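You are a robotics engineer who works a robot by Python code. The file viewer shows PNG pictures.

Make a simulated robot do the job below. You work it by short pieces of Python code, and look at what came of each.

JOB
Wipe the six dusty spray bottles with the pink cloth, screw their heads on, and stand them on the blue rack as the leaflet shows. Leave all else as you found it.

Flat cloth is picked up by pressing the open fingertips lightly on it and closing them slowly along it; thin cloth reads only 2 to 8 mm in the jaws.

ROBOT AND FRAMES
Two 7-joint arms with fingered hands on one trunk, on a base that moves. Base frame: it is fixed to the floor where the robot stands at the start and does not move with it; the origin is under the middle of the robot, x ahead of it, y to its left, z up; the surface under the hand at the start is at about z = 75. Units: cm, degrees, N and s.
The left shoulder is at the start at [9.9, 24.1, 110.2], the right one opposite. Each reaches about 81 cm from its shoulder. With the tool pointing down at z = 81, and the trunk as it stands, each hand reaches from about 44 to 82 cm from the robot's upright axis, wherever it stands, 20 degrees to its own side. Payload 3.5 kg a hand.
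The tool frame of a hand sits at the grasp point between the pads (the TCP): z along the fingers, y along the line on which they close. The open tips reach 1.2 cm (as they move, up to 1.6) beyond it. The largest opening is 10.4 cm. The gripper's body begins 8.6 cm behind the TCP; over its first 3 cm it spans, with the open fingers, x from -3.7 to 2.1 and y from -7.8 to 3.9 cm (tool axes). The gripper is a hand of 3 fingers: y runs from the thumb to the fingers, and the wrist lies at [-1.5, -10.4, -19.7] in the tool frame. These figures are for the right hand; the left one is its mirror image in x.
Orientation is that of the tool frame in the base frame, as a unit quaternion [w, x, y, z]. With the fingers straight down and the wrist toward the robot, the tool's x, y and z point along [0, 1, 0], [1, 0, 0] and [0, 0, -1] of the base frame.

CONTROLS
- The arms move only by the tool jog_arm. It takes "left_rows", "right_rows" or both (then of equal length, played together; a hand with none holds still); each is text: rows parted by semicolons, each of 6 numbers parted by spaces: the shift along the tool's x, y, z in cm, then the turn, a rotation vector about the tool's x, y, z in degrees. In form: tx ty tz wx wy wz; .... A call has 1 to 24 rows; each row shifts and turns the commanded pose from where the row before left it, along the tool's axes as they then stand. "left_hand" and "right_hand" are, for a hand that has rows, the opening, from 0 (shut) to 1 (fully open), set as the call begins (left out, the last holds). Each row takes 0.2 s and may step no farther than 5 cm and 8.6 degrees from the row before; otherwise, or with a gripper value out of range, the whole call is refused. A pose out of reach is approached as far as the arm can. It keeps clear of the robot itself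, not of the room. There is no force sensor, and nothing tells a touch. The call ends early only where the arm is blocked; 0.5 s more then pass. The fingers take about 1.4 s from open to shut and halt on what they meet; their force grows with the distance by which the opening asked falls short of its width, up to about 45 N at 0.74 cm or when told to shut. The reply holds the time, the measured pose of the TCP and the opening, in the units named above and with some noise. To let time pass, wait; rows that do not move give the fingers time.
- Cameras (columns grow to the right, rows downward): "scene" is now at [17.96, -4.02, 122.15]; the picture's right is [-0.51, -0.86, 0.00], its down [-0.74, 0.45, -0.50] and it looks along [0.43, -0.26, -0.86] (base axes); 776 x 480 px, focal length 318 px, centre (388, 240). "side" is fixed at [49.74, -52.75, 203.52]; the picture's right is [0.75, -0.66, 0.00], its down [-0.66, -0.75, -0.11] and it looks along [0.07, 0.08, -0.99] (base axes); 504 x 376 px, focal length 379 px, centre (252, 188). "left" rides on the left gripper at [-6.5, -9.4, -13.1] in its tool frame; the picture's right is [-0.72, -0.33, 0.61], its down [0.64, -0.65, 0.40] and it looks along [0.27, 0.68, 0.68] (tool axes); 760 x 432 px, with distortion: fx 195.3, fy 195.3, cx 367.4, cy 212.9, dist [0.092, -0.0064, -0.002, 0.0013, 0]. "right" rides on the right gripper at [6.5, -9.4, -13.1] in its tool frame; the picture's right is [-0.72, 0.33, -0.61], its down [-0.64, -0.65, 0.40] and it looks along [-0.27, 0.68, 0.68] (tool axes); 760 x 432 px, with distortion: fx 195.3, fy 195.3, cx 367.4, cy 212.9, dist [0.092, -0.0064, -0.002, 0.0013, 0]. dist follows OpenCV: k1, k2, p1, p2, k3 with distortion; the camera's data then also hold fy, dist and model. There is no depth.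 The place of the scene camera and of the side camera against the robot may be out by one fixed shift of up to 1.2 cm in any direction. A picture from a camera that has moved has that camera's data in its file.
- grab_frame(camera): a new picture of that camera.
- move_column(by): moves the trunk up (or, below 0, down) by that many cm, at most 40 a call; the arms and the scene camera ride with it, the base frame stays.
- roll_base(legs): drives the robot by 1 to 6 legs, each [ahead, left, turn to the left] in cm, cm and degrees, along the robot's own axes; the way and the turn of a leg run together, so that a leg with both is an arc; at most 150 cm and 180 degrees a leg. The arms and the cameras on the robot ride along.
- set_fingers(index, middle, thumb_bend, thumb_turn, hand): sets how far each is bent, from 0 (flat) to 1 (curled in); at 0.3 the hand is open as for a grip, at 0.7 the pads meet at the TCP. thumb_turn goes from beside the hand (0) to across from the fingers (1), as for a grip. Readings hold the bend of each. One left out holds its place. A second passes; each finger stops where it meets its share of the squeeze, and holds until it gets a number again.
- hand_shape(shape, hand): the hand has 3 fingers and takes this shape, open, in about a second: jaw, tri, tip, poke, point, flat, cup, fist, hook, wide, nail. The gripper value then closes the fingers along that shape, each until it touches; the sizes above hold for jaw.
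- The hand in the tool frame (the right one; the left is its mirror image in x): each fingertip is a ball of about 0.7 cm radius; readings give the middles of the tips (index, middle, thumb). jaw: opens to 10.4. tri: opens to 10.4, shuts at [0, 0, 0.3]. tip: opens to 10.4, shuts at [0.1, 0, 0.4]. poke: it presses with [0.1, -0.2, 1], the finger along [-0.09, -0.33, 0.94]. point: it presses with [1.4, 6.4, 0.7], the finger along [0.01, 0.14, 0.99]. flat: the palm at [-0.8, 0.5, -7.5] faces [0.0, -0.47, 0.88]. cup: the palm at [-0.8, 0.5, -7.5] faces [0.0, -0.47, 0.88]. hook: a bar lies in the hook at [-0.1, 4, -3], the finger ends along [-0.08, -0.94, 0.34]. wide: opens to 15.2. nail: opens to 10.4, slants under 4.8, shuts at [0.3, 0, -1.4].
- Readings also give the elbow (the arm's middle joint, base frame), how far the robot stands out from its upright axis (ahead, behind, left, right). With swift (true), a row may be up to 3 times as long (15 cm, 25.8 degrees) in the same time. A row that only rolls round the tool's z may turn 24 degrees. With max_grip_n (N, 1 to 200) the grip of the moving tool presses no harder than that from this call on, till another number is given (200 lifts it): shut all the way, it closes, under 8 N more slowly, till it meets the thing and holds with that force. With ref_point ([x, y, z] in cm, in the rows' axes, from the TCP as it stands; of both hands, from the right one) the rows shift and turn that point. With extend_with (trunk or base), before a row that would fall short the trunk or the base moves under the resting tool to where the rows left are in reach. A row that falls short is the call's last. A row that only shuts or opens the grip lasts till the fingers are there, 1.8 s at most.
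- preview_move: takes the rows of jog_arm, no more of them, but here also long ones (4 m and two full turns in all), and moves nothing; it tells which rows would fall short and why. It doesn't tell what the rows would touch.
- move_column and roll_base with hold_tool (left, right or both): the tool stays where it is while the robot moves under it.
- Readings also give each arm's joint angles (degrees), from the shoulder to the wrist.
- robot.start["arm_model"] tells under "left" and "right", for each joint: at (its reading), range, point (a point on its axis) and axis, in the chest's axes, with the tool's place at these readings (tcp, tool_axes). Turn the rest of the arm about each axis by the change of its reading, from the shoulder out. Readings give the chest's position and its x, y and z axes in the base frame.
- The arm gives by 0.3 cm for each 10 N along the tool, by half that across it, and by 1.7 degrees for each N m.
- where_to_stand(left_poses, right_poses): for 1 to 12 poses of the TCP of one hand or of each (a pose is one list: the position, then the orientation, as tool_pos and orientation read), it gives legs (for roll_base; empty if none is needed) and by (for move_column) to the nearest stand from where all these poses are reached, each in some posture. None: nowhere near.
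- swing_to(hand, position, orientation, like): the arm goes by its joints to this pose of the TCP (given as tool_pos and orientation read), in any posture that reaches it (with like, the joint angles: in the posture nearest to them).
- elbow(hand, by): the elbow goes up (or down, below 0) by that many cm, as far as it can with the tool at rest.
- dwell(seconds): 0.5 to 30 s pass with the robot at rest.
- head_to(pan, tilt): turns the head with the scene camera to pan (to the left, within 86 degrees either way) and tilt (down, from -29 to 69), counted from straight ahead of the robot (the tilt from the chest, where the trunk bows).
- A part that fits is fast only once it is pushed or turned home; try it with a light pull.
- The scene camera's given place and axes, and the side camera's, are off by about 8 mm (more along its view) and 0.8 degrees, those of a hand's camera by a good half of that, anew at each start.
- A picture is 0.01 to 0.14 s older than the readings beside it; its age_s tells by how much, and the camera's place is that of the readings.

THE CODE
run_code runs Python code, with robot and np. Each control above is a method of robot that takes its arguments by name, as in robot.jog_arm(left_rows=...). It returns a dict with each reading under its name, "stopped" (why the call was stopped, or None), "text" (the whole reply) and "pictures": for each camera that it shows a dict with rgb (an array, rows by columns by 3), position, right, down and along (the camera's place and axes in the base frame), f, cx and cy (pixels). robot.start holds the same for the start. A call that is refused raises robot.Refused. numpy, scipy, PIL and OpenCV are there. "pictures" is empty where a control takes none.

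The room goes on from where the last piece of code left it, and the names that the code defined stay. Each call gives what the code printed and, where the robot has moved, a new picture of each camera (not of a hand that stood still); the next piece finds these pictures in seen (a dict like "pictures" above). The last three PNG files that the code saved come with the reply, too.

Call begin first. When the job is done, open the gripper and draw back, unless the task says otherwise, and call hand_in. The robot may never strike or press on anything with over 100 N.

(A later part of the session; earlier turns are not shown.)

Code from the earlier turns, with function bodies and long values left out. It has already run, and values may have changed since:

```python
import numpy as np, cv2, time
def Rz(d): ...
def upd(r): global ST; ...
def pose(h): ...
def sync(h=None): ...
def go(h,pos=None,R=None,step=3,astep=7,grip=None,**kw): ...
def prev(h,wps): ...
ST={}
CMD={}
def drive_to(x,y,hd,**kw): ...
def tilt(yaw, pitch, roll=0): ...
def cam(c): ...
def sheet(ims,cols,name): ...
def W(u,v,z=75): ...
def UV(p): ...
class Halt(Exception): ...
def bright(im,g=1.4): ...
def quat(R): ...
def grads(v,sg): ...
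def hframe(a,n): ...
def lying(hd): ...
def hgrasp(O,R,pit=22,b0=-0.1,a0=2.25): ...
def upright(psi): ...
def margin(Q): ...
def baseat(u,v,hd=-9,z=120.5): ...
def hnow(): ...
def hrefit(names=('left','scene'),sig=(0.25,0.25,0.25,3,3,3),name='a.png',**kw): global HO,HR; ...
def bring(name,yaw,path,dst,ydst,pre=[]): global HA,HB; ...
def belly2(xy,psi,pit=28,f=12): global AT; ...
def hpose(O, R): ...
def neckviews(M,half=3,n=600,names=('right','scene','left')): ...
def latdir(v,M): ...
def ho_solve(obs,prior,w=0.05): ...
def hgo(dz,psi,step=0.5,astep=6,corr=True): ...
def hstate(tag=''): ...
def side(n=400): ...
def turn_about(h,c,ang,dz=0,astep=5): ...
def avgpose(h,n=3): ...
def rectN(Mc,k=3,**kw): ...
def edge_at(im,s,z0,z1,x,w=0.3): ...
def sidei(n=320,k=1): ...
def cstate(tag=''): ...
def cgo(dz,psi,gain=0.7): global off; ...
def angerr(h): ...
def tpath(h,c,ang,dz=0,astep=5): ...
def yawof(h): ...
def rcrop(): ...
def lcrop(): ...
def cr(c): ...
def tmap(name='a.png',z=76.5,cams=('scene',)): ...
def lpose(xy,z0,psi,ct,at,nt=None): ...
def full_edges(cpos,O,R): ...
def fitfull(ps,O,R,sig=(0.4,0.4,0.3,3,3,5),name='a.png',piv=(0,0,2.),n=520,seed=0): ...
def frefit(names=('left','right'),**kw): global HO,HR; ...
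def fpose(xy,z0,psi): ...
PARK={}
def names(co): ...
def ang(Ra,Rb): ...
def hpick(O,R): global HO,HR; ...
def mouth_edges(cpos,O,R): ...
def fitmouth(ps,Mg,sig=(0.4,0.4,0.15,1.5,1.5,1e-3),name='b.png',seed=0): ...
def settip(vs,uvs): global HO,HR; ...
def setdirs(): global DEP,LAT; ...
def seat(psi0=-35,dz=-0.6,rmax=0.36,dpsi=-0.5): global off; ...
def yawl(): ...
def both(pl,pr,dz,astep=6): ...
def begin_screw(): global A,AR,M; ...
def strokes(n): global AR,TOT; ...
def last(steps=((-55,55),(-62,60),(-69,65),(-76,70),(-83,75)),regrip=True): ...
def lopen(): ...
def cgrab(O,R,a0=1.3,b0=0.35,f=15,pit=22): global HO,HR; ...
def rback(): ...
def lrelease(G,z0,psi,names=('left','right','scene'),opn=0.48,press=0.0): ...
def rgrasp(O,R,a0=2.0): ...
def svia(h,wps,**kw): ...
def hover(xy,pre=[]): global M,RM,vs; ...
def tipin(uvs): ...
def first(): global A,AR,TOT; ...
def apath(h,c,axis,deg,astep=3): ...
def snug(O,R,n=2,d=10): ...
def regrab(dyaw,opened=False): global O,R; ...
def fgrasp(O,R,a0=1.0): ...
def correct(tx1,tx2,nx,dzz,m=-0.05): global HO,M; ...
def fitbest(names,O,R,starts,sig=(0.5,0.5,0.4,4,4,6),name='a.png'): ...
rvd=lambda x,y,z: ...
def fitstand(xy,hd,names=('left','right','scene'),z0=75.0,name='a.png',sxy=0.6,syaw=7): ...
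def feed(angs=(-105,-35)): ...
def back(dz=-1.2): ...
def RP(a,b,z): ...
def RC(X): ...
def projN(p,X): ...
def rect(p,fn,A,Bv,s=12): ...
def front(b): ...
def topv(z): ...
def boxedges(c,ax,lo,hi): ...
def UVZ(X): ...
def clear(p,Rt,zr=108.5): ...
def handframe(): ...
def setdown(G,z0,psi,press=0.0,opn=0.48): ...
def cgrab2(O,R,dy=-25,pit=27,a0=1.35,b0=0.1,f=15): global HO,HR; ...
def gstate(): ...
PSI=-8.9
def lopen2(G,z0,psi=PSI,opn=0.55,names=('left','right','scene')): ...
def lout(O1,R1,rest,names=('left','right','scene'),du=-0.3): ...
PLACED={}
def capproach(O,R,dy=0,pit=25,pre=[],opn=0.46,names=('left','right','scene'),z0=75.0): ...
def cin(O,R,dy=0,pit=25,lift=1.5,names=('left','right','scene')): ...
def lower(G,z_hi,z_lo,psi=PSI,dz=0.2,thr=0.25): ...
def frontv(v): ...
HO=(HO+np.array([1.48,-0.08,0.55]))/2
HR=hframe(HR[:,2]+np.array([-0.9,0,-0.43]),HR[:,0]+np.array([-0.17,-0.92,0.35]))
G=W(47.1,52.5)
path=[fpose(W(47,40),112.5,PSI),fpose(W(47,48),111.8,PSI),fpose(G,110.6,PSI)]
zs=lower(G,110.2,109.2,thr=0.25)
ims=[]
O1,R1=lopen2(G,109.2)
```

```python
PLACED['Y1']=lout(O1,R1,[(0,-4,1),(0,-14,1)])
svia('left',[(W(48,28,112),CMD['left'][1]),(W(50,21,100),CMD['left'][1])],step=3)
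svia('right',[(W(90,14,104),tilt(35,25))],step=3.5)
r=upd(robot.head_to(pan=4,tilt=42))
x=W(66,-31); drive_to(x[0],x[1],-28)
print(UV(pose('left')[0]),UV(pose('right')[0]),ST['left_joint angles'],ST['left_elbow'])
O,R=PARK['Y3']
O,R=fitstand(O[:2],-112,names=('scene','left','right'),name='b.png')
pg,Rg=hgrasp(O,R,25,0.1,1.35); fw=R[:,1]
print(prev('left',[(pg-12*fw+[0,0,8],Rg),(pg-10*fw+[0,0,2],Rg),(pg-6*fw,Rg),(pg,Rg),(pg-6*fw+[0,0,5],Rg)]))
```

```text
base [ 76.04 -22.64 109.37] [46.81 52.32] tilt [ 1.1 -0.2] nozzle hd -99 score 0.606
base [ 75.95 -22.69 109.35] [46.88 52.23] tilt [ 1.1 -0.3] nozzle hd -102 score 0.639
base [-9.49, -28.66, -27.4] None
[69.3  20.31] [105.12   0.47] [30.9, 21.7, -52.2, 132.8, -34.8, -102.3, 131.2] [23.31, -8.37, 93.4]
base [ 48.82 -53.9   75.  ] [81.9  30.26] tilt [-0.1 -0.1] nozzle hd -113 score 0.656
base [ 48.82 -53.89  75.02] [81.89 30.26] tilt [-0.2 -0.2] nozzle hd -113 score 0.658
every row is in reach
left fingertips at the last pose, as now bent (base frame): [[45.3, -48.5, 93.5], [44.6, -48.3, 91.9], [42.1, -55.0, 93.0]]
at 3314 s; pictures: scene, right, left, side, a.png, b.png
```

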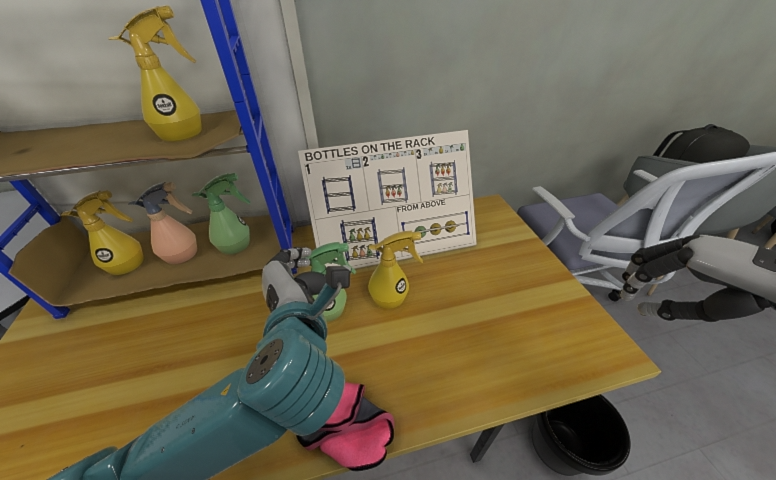

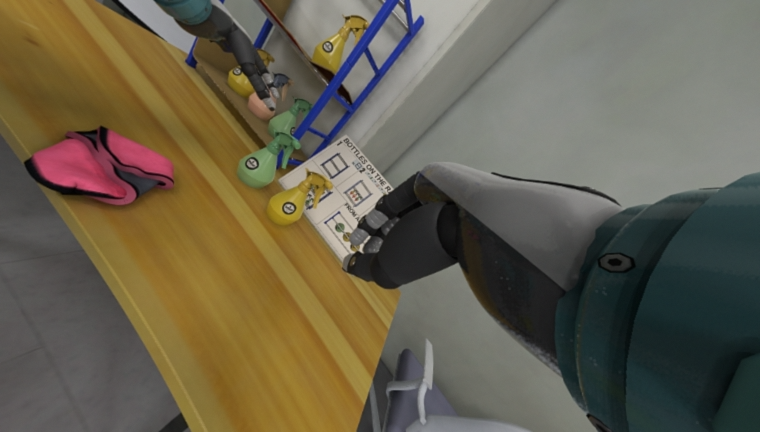

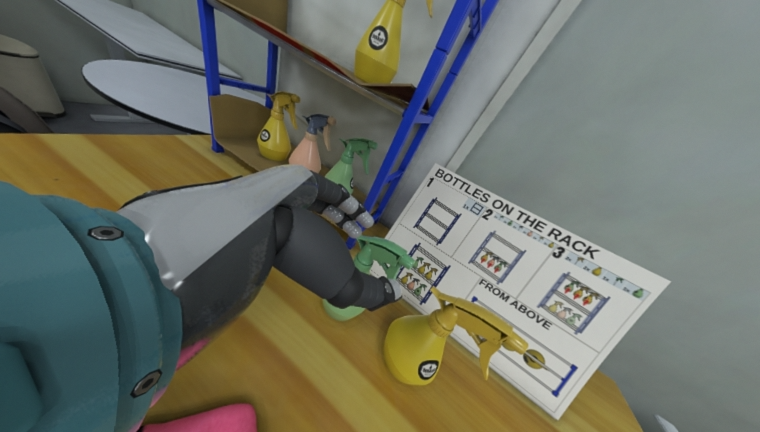

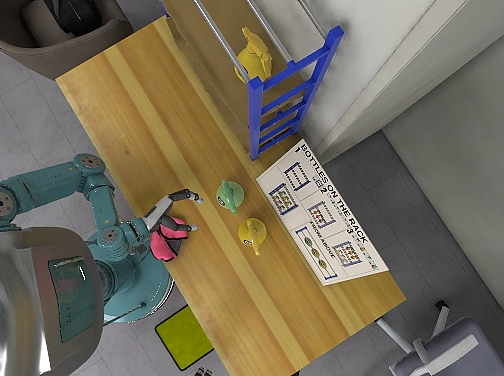

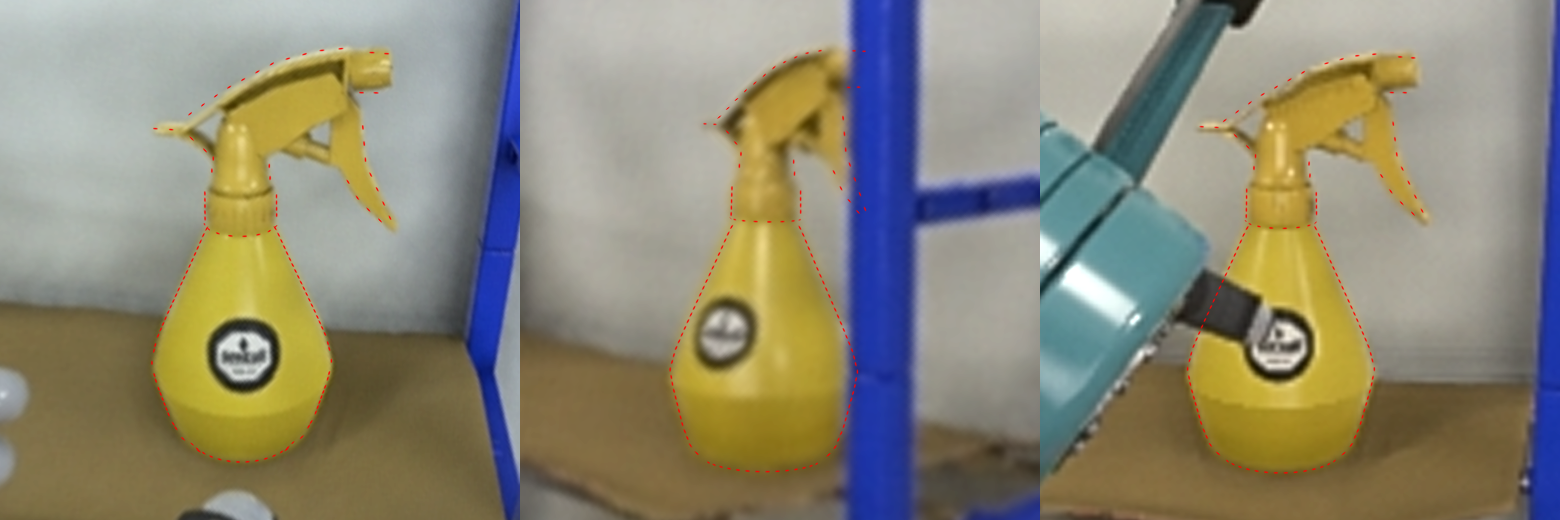

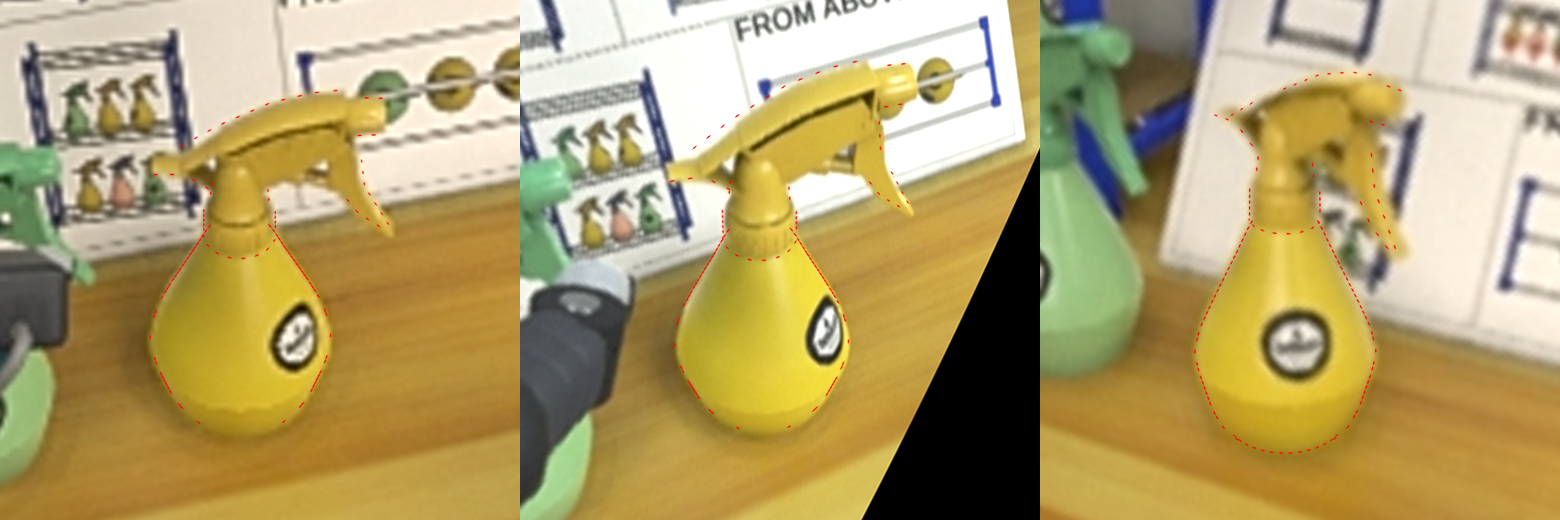

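```python
sync('left')
svia('left',[(pg-12*fw+[0,0,8],Rg)],step=2.5,astep=6,grip=0.46); print(ST['left_joint angles'],UV(np.array(ST['left_elbow'])),ST['left_elbow'])
O,R=capproach(O,R,0)
```

```text
[36.1, -11.7, -58.4, 89.8, -58.8, -115.5, 147.0] [58.48 -5.3 ] [17.32, -25.26, 94.5]
[46.4, -8.1, -67.1, 68.1, -37.3, -107.5, 169.1] elbow [58.28 -1.16] 96.89
base [ 48.89 -53.93  74.98] [81.92 30.33] tilt [-0.1 -0.2] nozzle hd -112 score 0.603
base [ 48.95 -53.91  74.97] [81.9  30.39] tilt [-0.3 -0.3] nozzle hd -112 score 0.604
at 3317 s; pictures: scene, left, side, b.png
```

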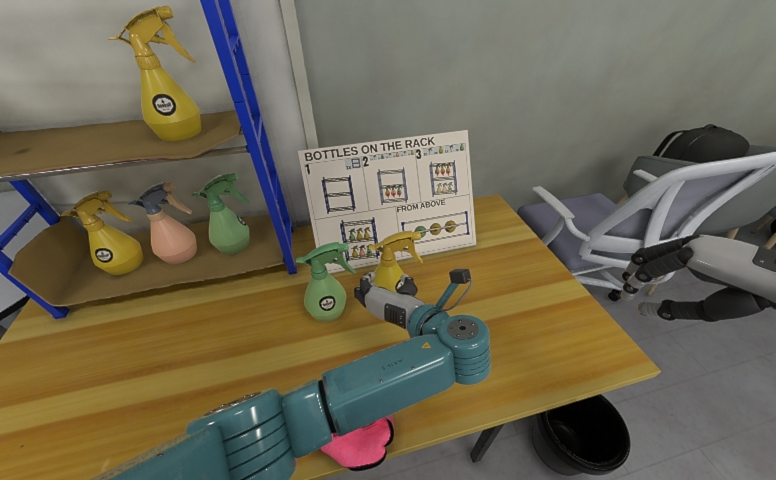

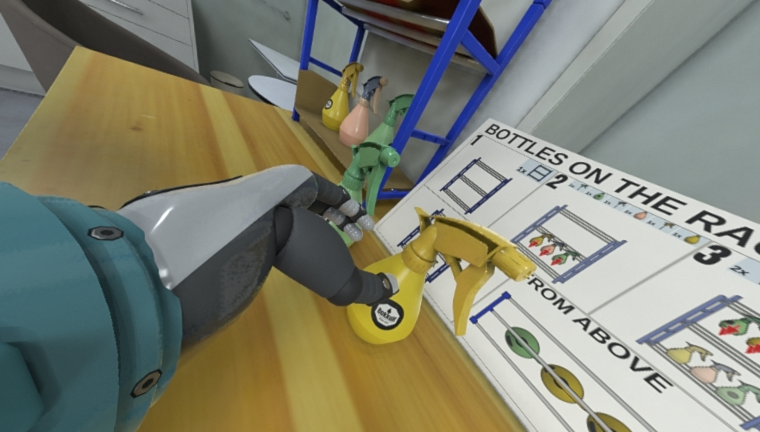

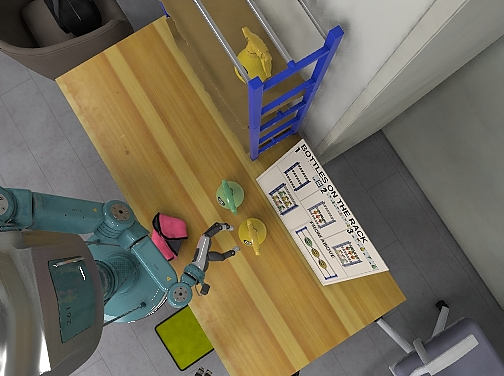

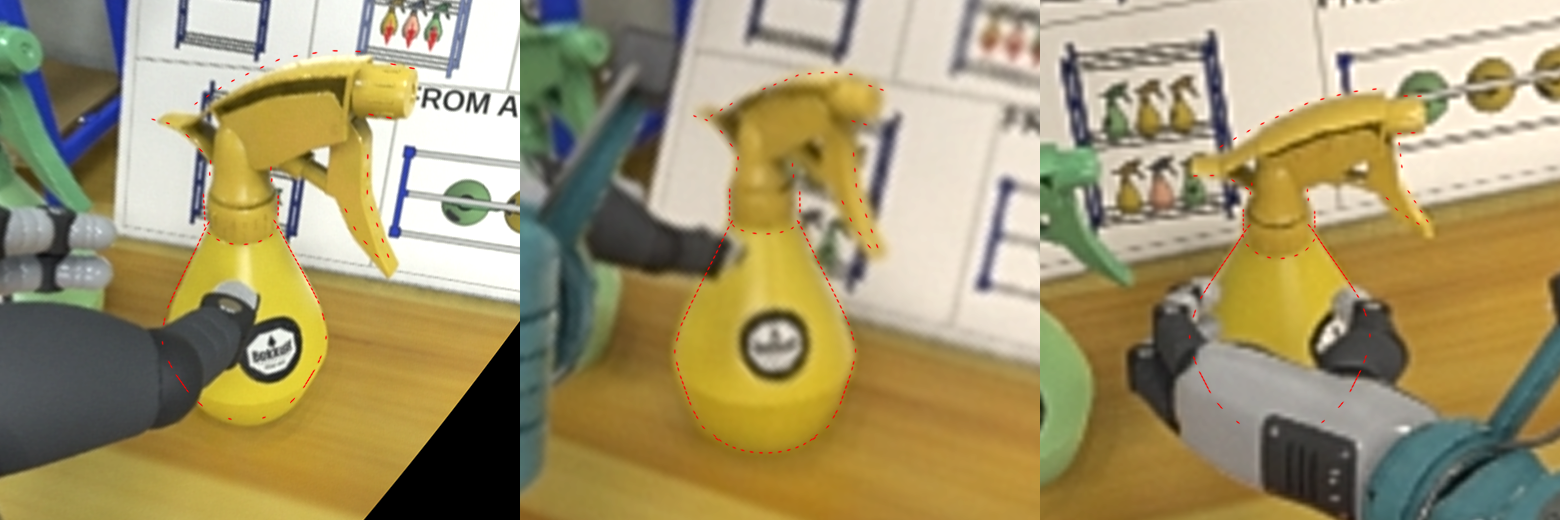

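```python
sync('left'); pg,Rg=hgrasp(O,R@Rz(-3),25,0.1,1.35); print(prev('left',[(pg,Rg),(pg+[0,0,2],Rg)]))
O,R=cin(O,R,-3); print(ST['left_joint angles'])
```

```text
every row is in reach
left fingertips at the last pose, as now bent (base frame): [[50.8, -51.4, 90.2], [50.2, -51.1, 88.7], [47.9, -56.9, 89.7]]
collar grip 2.73 [[-0.65, 1.97, 0.4], [1.08, 1.97, 0.43], [0.0, -2.37, 0.38]]
base [ 49.44 -54.38  76.36] [82.28 30.94] tilt [-2.3  0.9] nozzle hd -112 score 0.520
HO [ 1.29 -0.33  0.59] a [-0.89  0.   -0.46] n [-0.02 -1.    0.05]
hand pitch 27 yaw -3
2.62 elbow [23.93, -28.49, 100.66]
[56.6, -10.4, -69.2, 53.6, -27.8, -98.8, 172.3]
at 3323 s; pictures: scene, left, side, a.png
```

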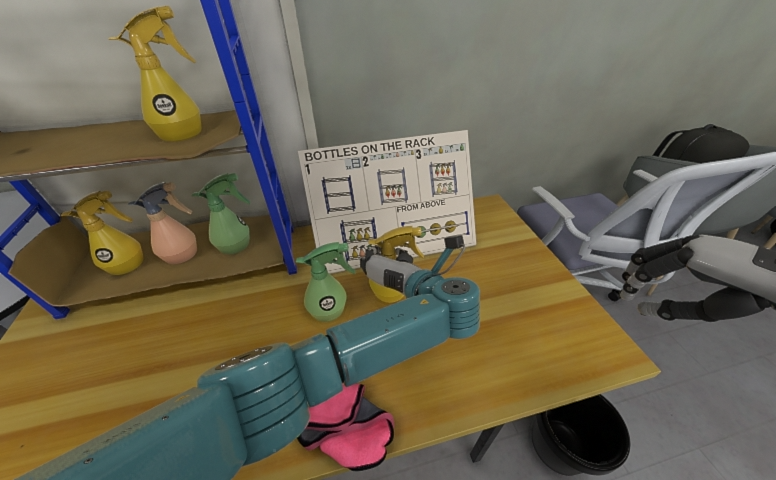

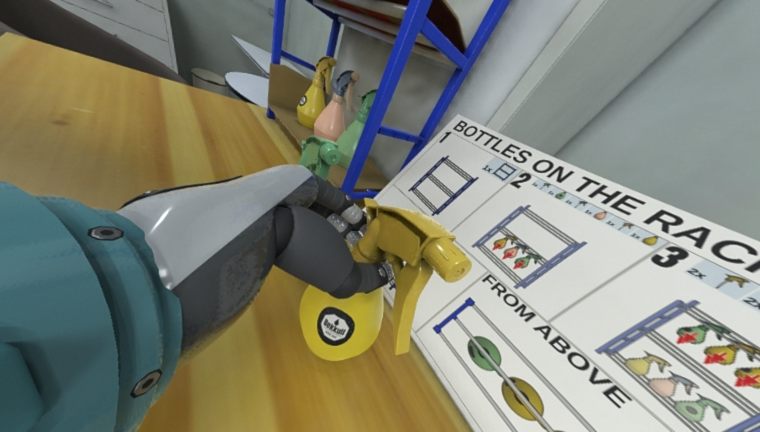

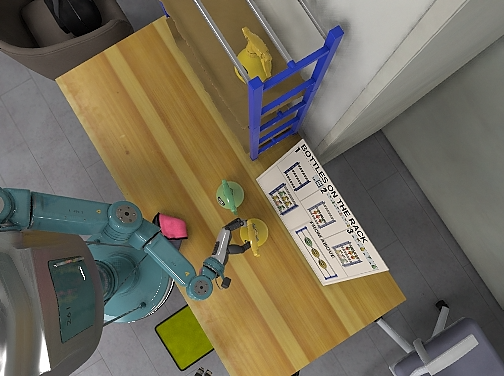

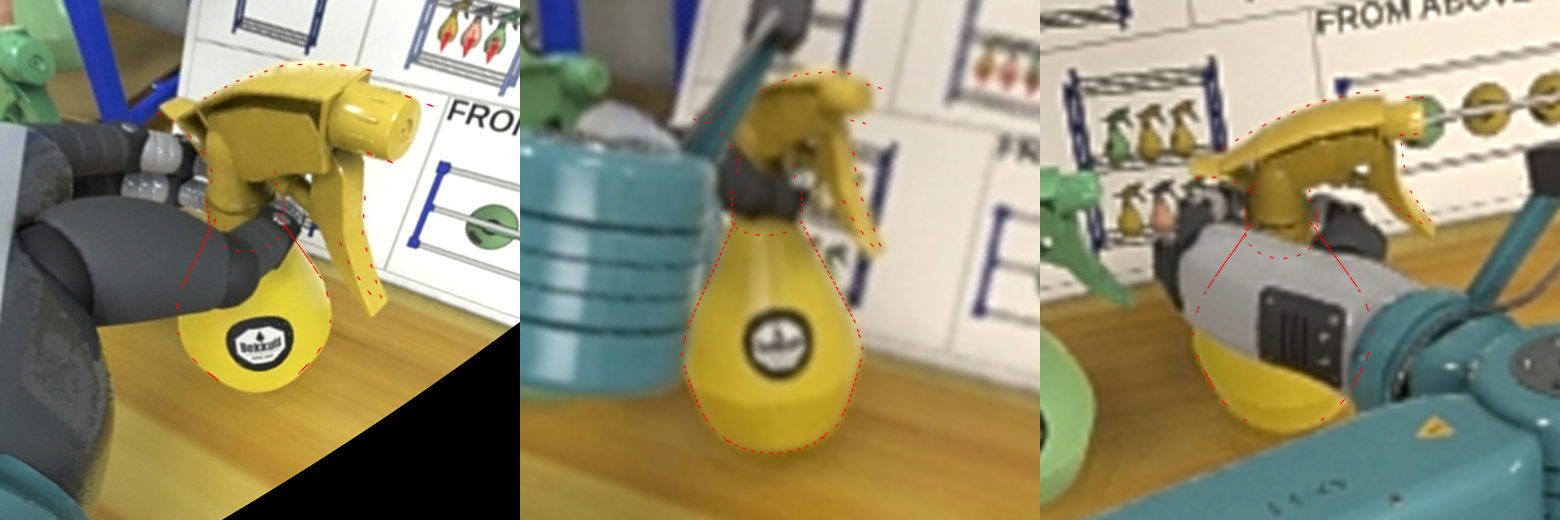

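```python
sync('left')
svia('left',[fpose(W(82.5,27),79,-30),fpose(W(81,19),84,-48),fpose(W(74,17.5),85,-48)],step=2.2,astep=5)
print(ST['left_joint angles'],UV(np.array(ST['left_elbow'])),ST['left_elbow'])
bx,by,bh=ST['robot x, y, heading']; drive_to(bx,by,-8.9)
x=W(52,-32); drive_to(x[0],x[1],-8.9)
print(UV(hnow()[0]),UV(pose('right')[0]))
sync('left'); G=W(38,30)
svia('left',[fpose(W(40,24),82,-22),fpose(G,77,-14)],step=2.5,astep=5)
O,R=frefit(('left','right','scene'),sig=(0.3,0.3,0.3,2,2,4),name=None)
O,R=setdown(G,75,-14)
O,R=fitstand(O[:2],-104,name='b.png')
sync('left'); cgrab2(O,R,-24,25)
go('left',CMD['left'][0]+[0,0,1.5],step=0.5)
O,R=frefit(('left','right','scene'),sig=(0.4,0.4,0.3,3,3,5)); gstate()
G=W(34.6,52.5); print(clear(*fpose(G,110.6,PSI),zr=138.2))
```

```text
[33.2, 15.8, -59.8, 127.9, -37.7, -104.9, 133.4] [44.66 -1.67] [23.04, -12.16, 93.11]
base [-9.62, -28.84, -9.1] None
base [-7.62, -14.63, -9.2] None
[44.2  16.85] [79.13 10.49]
base [ 55.43 -10.29  76.9 ] [37.8  30.04] tilt [-1.   0.3] nozzle hd -102 score 0.459
HO [ 1.33 -0.17  0.49] a [-0.88 -0.   -0.48] n [-0.04 -1.    0.07]
set down err [ 0.03 -0.09  0.2 ] 2.55
base [ 55.83 -10.41  75.02] [37.86 30.46] tilt [-0. -0.] nozzle hd -110 score 0.465
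base [ 55.86 -10.4   75.03] [37.84 30.48] tilt [-0.   0.1] nozzle hd -110 score 0.471
collar grip 2.74 [[-0.65, 1.76, 0.32], [1.18, 1.96, 0.4], [0.01, -2.54, 0.28]]
base [ 55.65 -10.89  76.49] [38.36 30.35] tilt [-1.1  1. ] nozzle hd -106 score 0.529
HO [ 1.14 -0.45  0.35] a [-0.9   0.01 -0.44] n [-0.22 -0.88  0.43]
hand pitch 26 yaw -28
cam rod 2.7 card 99.0 post 19.0 top 138.0 lens [ 38.4  40.6 135.1] wrist [ 34.7  31.8 130.9]
at 3340 s; pictures: scene, right, left, side, b.png, a.png
```

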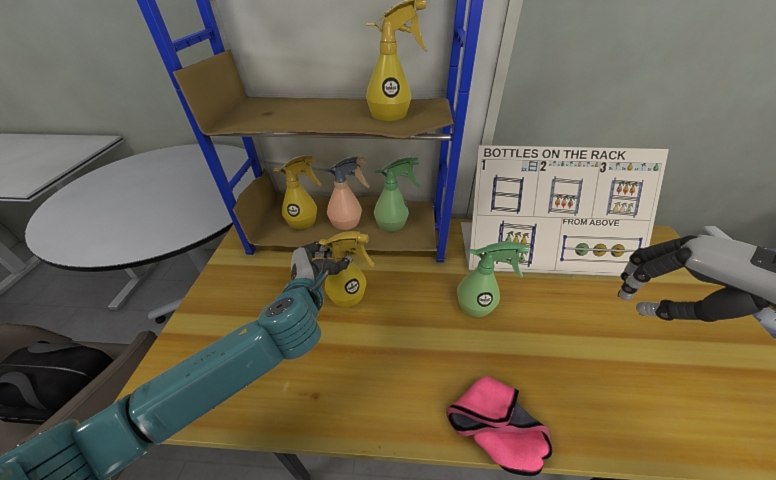

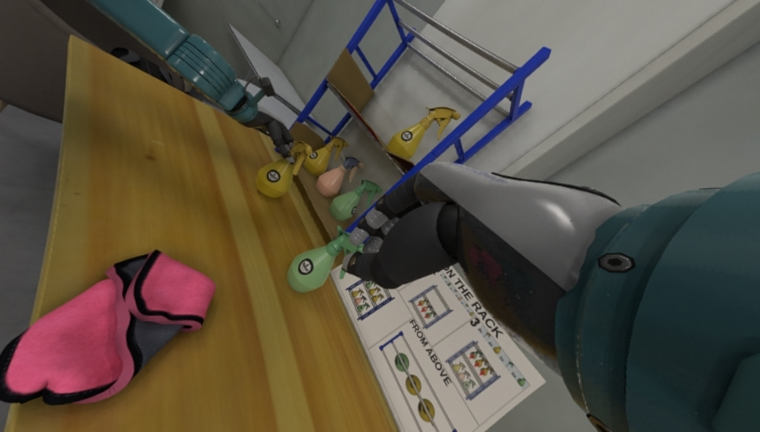

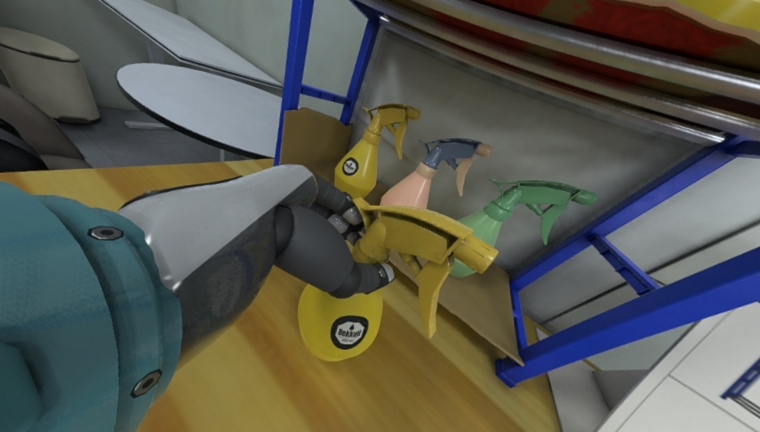

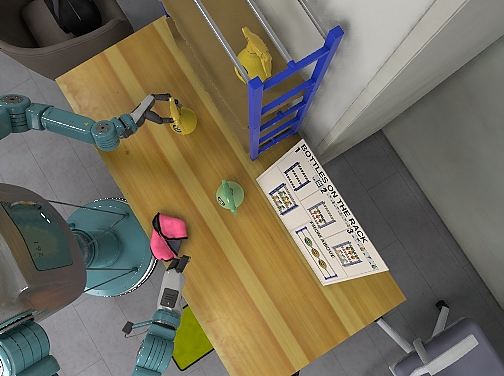

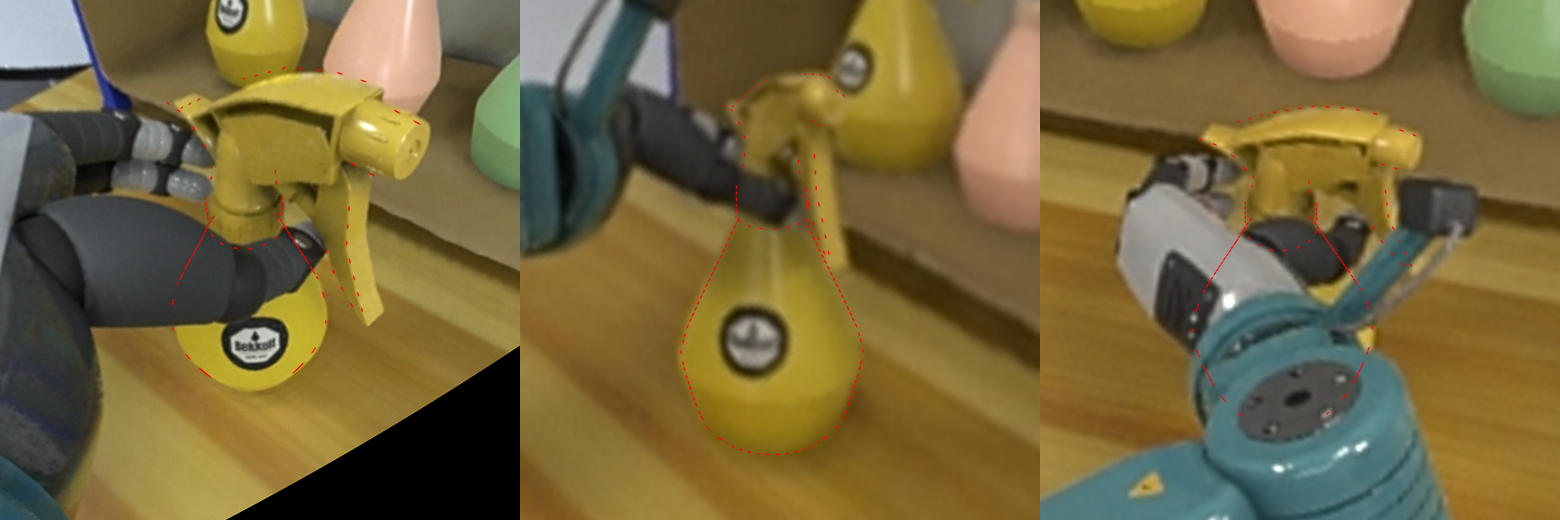

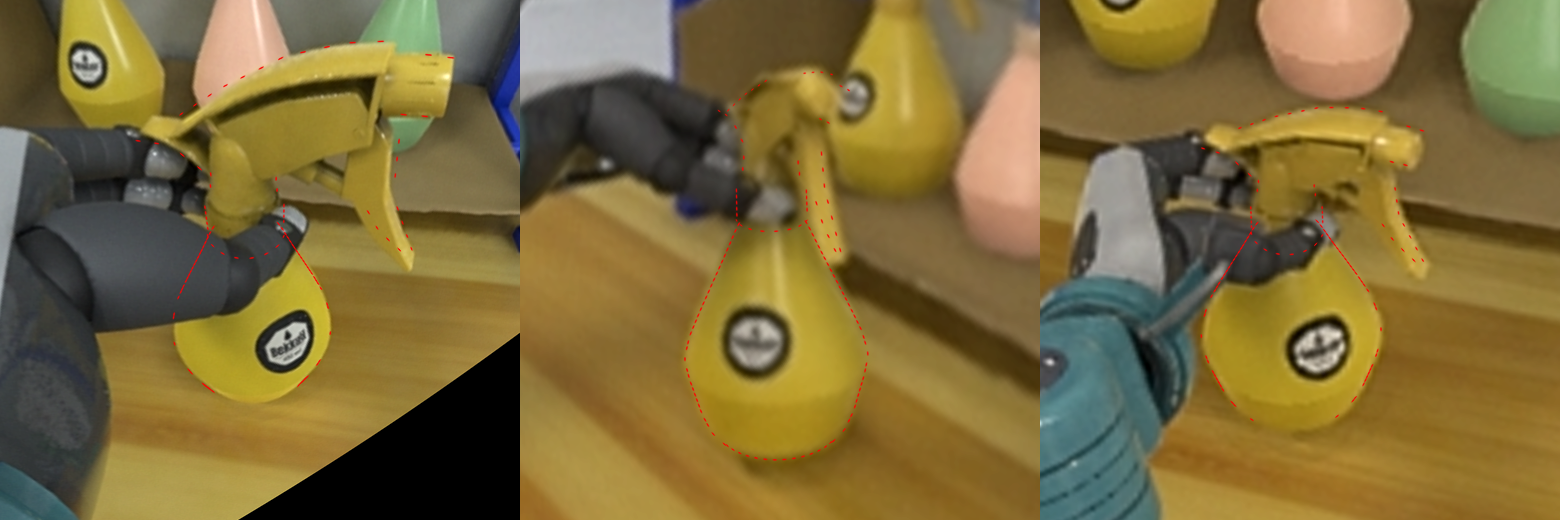

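```python
sync('left')
svia('left',[fpose(W(36,29),86,-12),fpose(W(33.5,30),100,PSI),fpose(W(33.5,32),113,PSI)],step=2.8,astep=5)
svia('right',[(W(76,18,120),tilt(35,25))],step=3.5)
x=W(52,-29); drive_to(x[0],x[1],-8.9)
r=upd(robot.head_to(pan=12,tilt=25))
HO0,HR0=HO.copy(),HR.copy()
O,R=frefit(('left','right','scene'),sig=(0.3,0.3,0.3,2,2,4)); gstate()
HO=(HO+HO0)/2; HR=hframe(HR[:,2]+HR0[:,2],HR[:,0]+HR0[:,0]); gstate()
path=[fpose(W(33.6,40),112.5,PSI),fpose(W(33.8,48),111.8,PSI),fpose(G,110.6,PSI)]
for w in path: print(clear(*w,zr=138.2))
print(prev('left',path+[fpose(W(34.6,54),109.2,PSI)]),ST['left_joint angles'])
```

```text
base [-5.34, -15.62, -9.3] None
base [ 60.64  -6.86 113.  ] [33.6  34.66] tilt [-0.3  0.8] nozzle hd -103 score 0.634
HO [ 1.17 -0.38  0.36] a [-0.89  0.01 -0.46] n [-0.2  -0.91  0.37]
hand pitch 27 yaw -25
hand pitch 27 yaw -26
cam rod 14.5 card 99.0 post 24.9 top 139.9 lens [ 37.9  28.3 137.1] wrist [ 34.5  19.4 132.9]
cam rod 6.6 card 99.0 post 20.7 top 139.2 lens [ 38.1  36.3 136.4] wrist [ 34.7  27.4 132.2]
cam rod 2.5 card 99.0 post 18.4 top 138.0 lens [ 38.9  40.8 135.2] wrist [ 35.5  31.9 131. ]
every row is in reach
left fingertips at the last pose, as now bent (base frame): [[81.5, -9.5, 122.3], [80.9, -8.9, 120.7], [79.0, -12.4, 121.7]] [79.9, 24.8, -35.2, 106.7, 13.1, -101.0, 114.7]
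at 3348 s; pictures: scene, right, left, side, a.png
```

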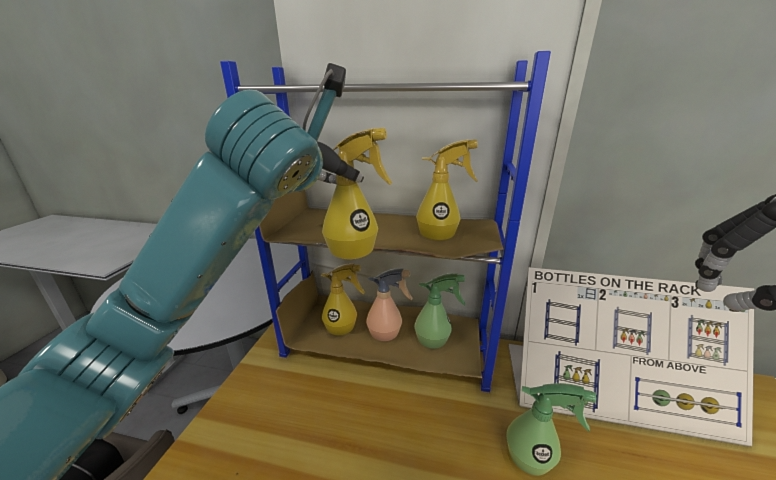

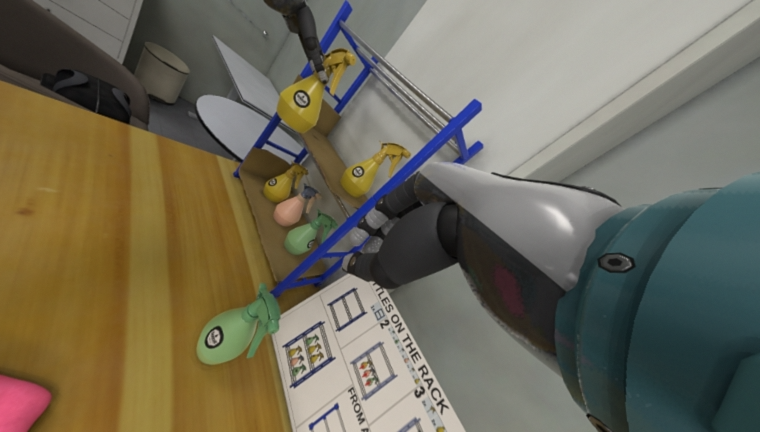

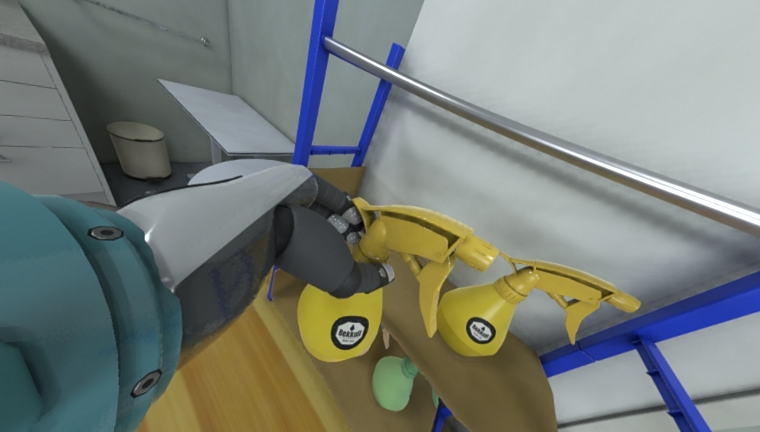

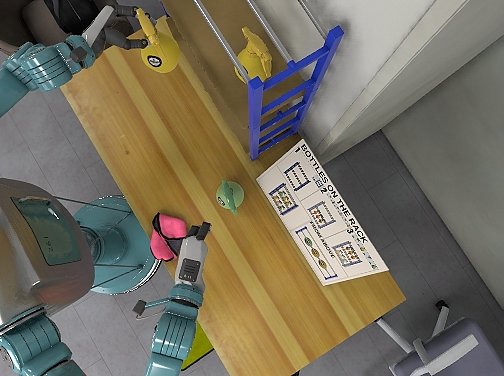

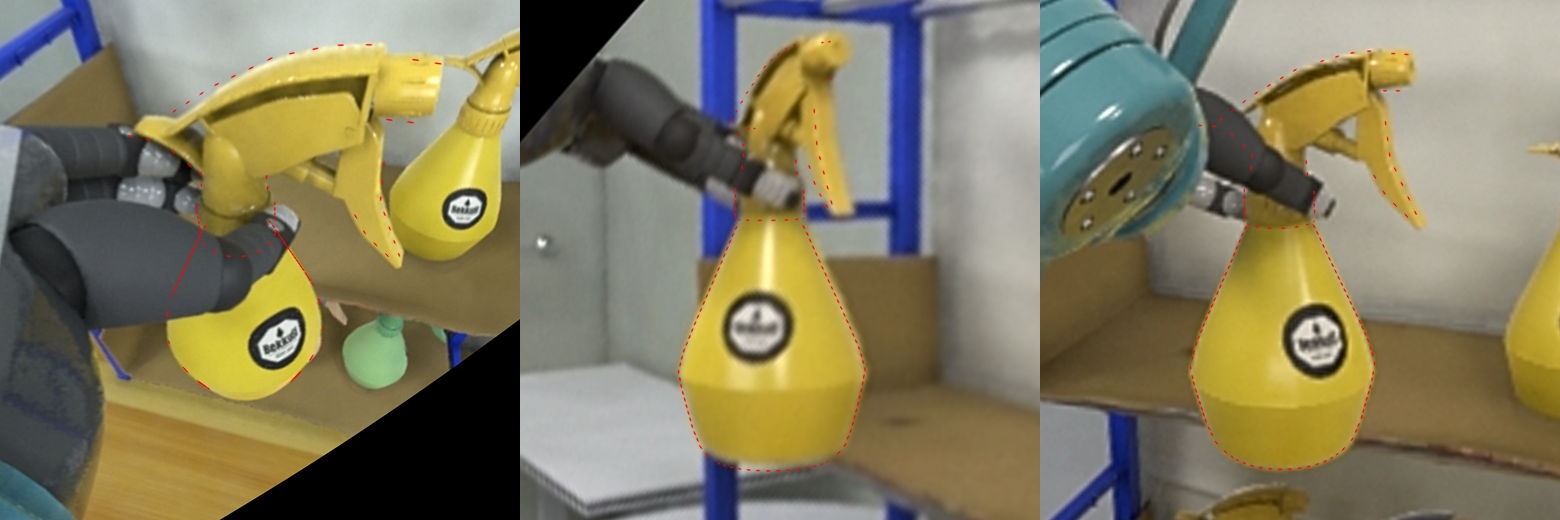

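```python
sync('left'); svia('left',path,step=1.5,astep=4)
print(ST['left_joint angles'],ST['left_elbow'],ST['left_finger_gap'],pose('left')[0]-CMD['left'][0],clear(*pose('left'),zr=138.2))
zs=lower(G,110.0,108.8,thr=0.25); print(zs)
O,R=fitfull([cam(c) for c in ('left','right','scene')],*hnow(),sig=(0.3,0.3,0.3,2,2,4))
```

```text
[92.8, 6.4, -39.8, 44.5, 5.6, -61.5, 111.0] [35.26, 4.13, 119.27] 2.33 [-0.04  0.01  0.02] cam rod 2.6 card 99.0 post 18.4 top 138.0 lens [ 38.9  40.7 135.2] wrist [ 35.5  31.8 131. ]
z 110.00 [0.06 0.03 0.12] 2.35 img diff 0.0
z 109.80 [ 0.07 -0.   -0.04] 2.35 img diff 4.7
z 109.60 [ 0.02 -0.05  0.01] 2.35 img diff 4.1
z 109.40 [0.05 0.03 0.  ] 2.35 img diff 10.7
z 109.20 [0.03 0.02 0.16] 2.35 img diff 13.9
z 109.00 [0.13 0.07 0.45] 2.35 img diff 5.8
109.45142528537791
base [ 78.23 -10.47 109.38] [34.45 52.6 ] tilt [-0.2 -0. ] nozzle hd -100 score 0.573
at 3355 s; pictures: scene, left, side, b.png, a.png
```

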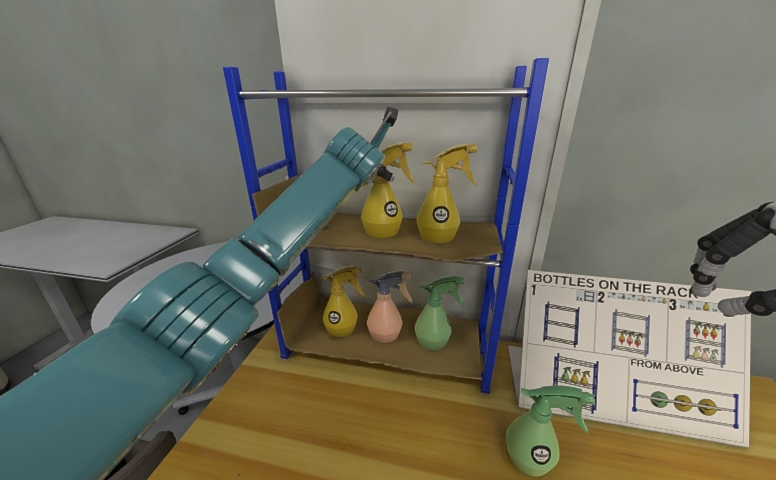

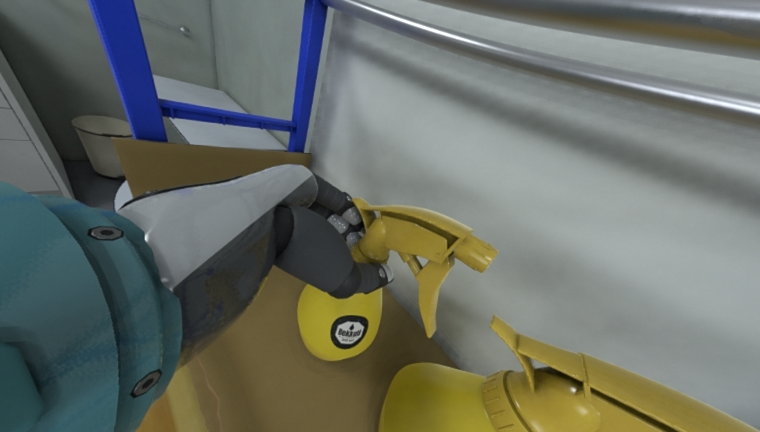

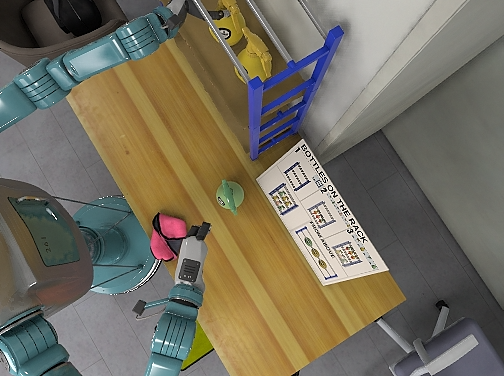

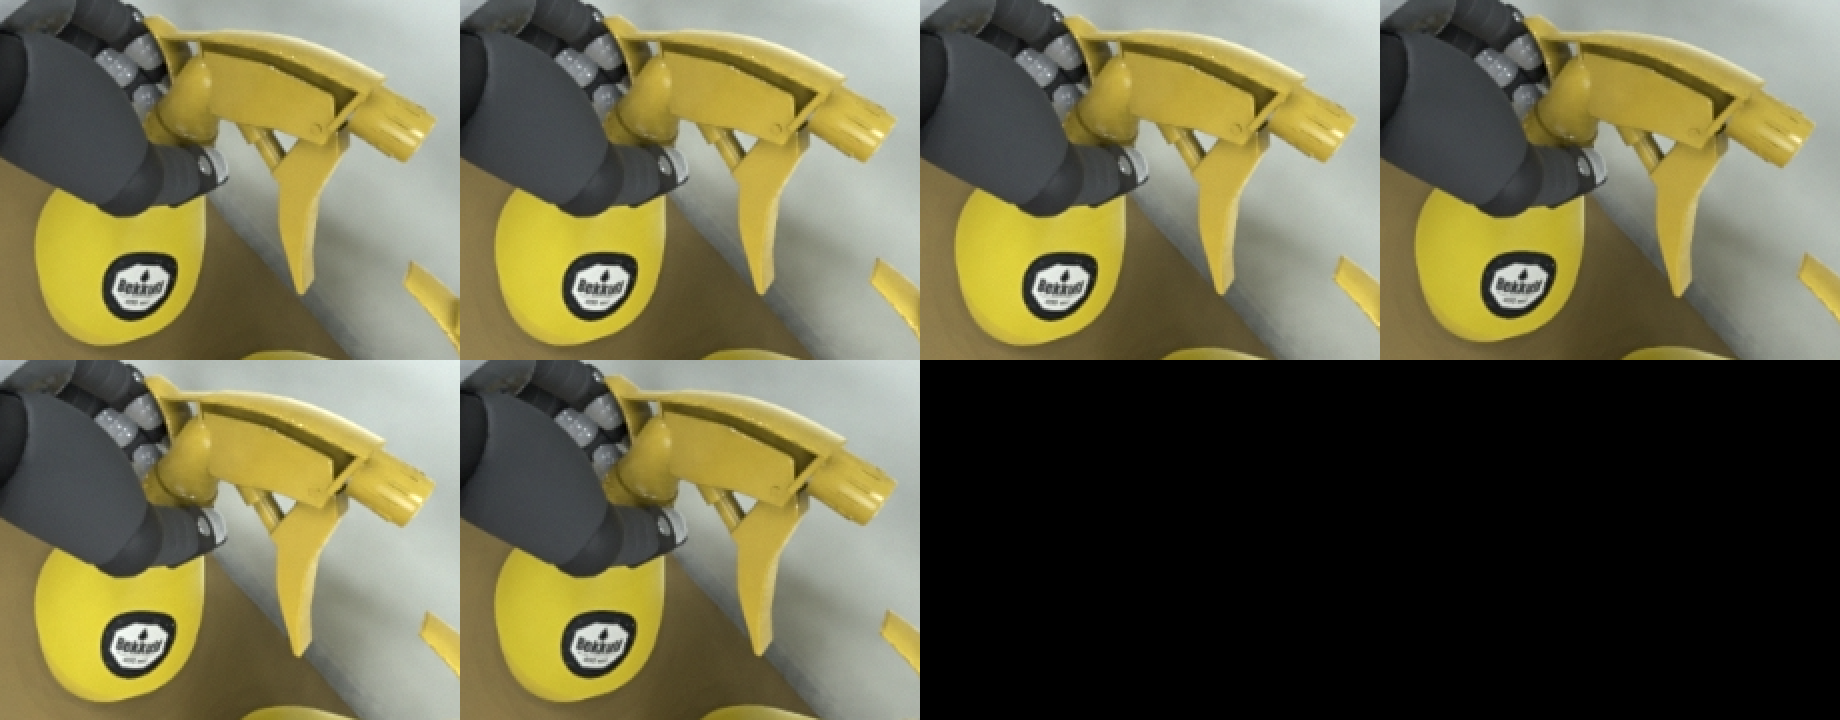

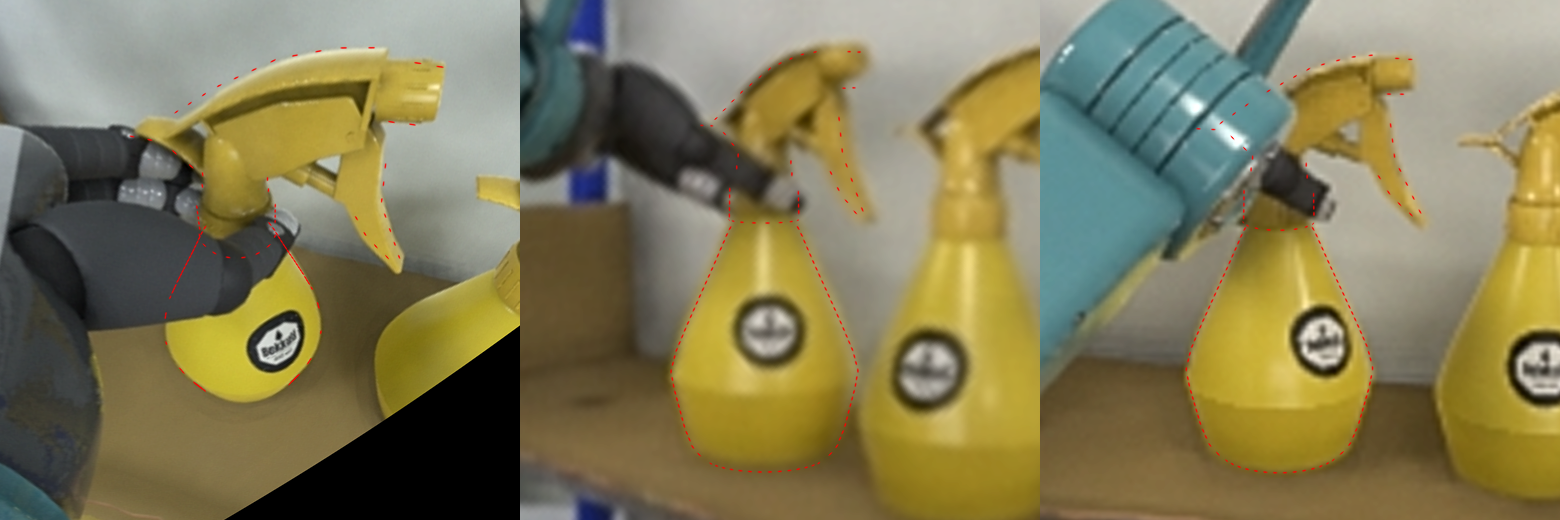

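```python
O1,R1=lopen2(G,109.35)
p,Rt=pose('left'); t=np.array([R1.T@(p+Rt@np.array(x)-O1) for x in ST['left_fingertips']])
if t[0,0]>-2.6 or t[2,0]<2.5 or t[2,0]>4.2 or t[0,2]>2.2: raise Halt('tips')
PLACED['Y3']=lout(O1,R1,[(0,-4,1),(0,-14,1)])
```

```text
base [ 78.23 -10.44 109.41] [34.42 52.58] tilt [ 0.8 -0.2] nozzle hd -103 score 0.572
tips [[-3.2  2.   1.5]
 [-3.6  1.4 -0.1]
 [ 3.1 -1.   0.9]]
base [ 78.04 -10.45 109.4 ] [34.46 52.41] tilt [ 1.1 -0.1] nozzle hd -104 score 0.595
base [ 78.12 -10.47 109.37] [34.47 52.49] tilt [1. 0.] nozzle hd -103 score 0.638
at 3363 s; pictures: scene, left, side, b.png, a.png
```

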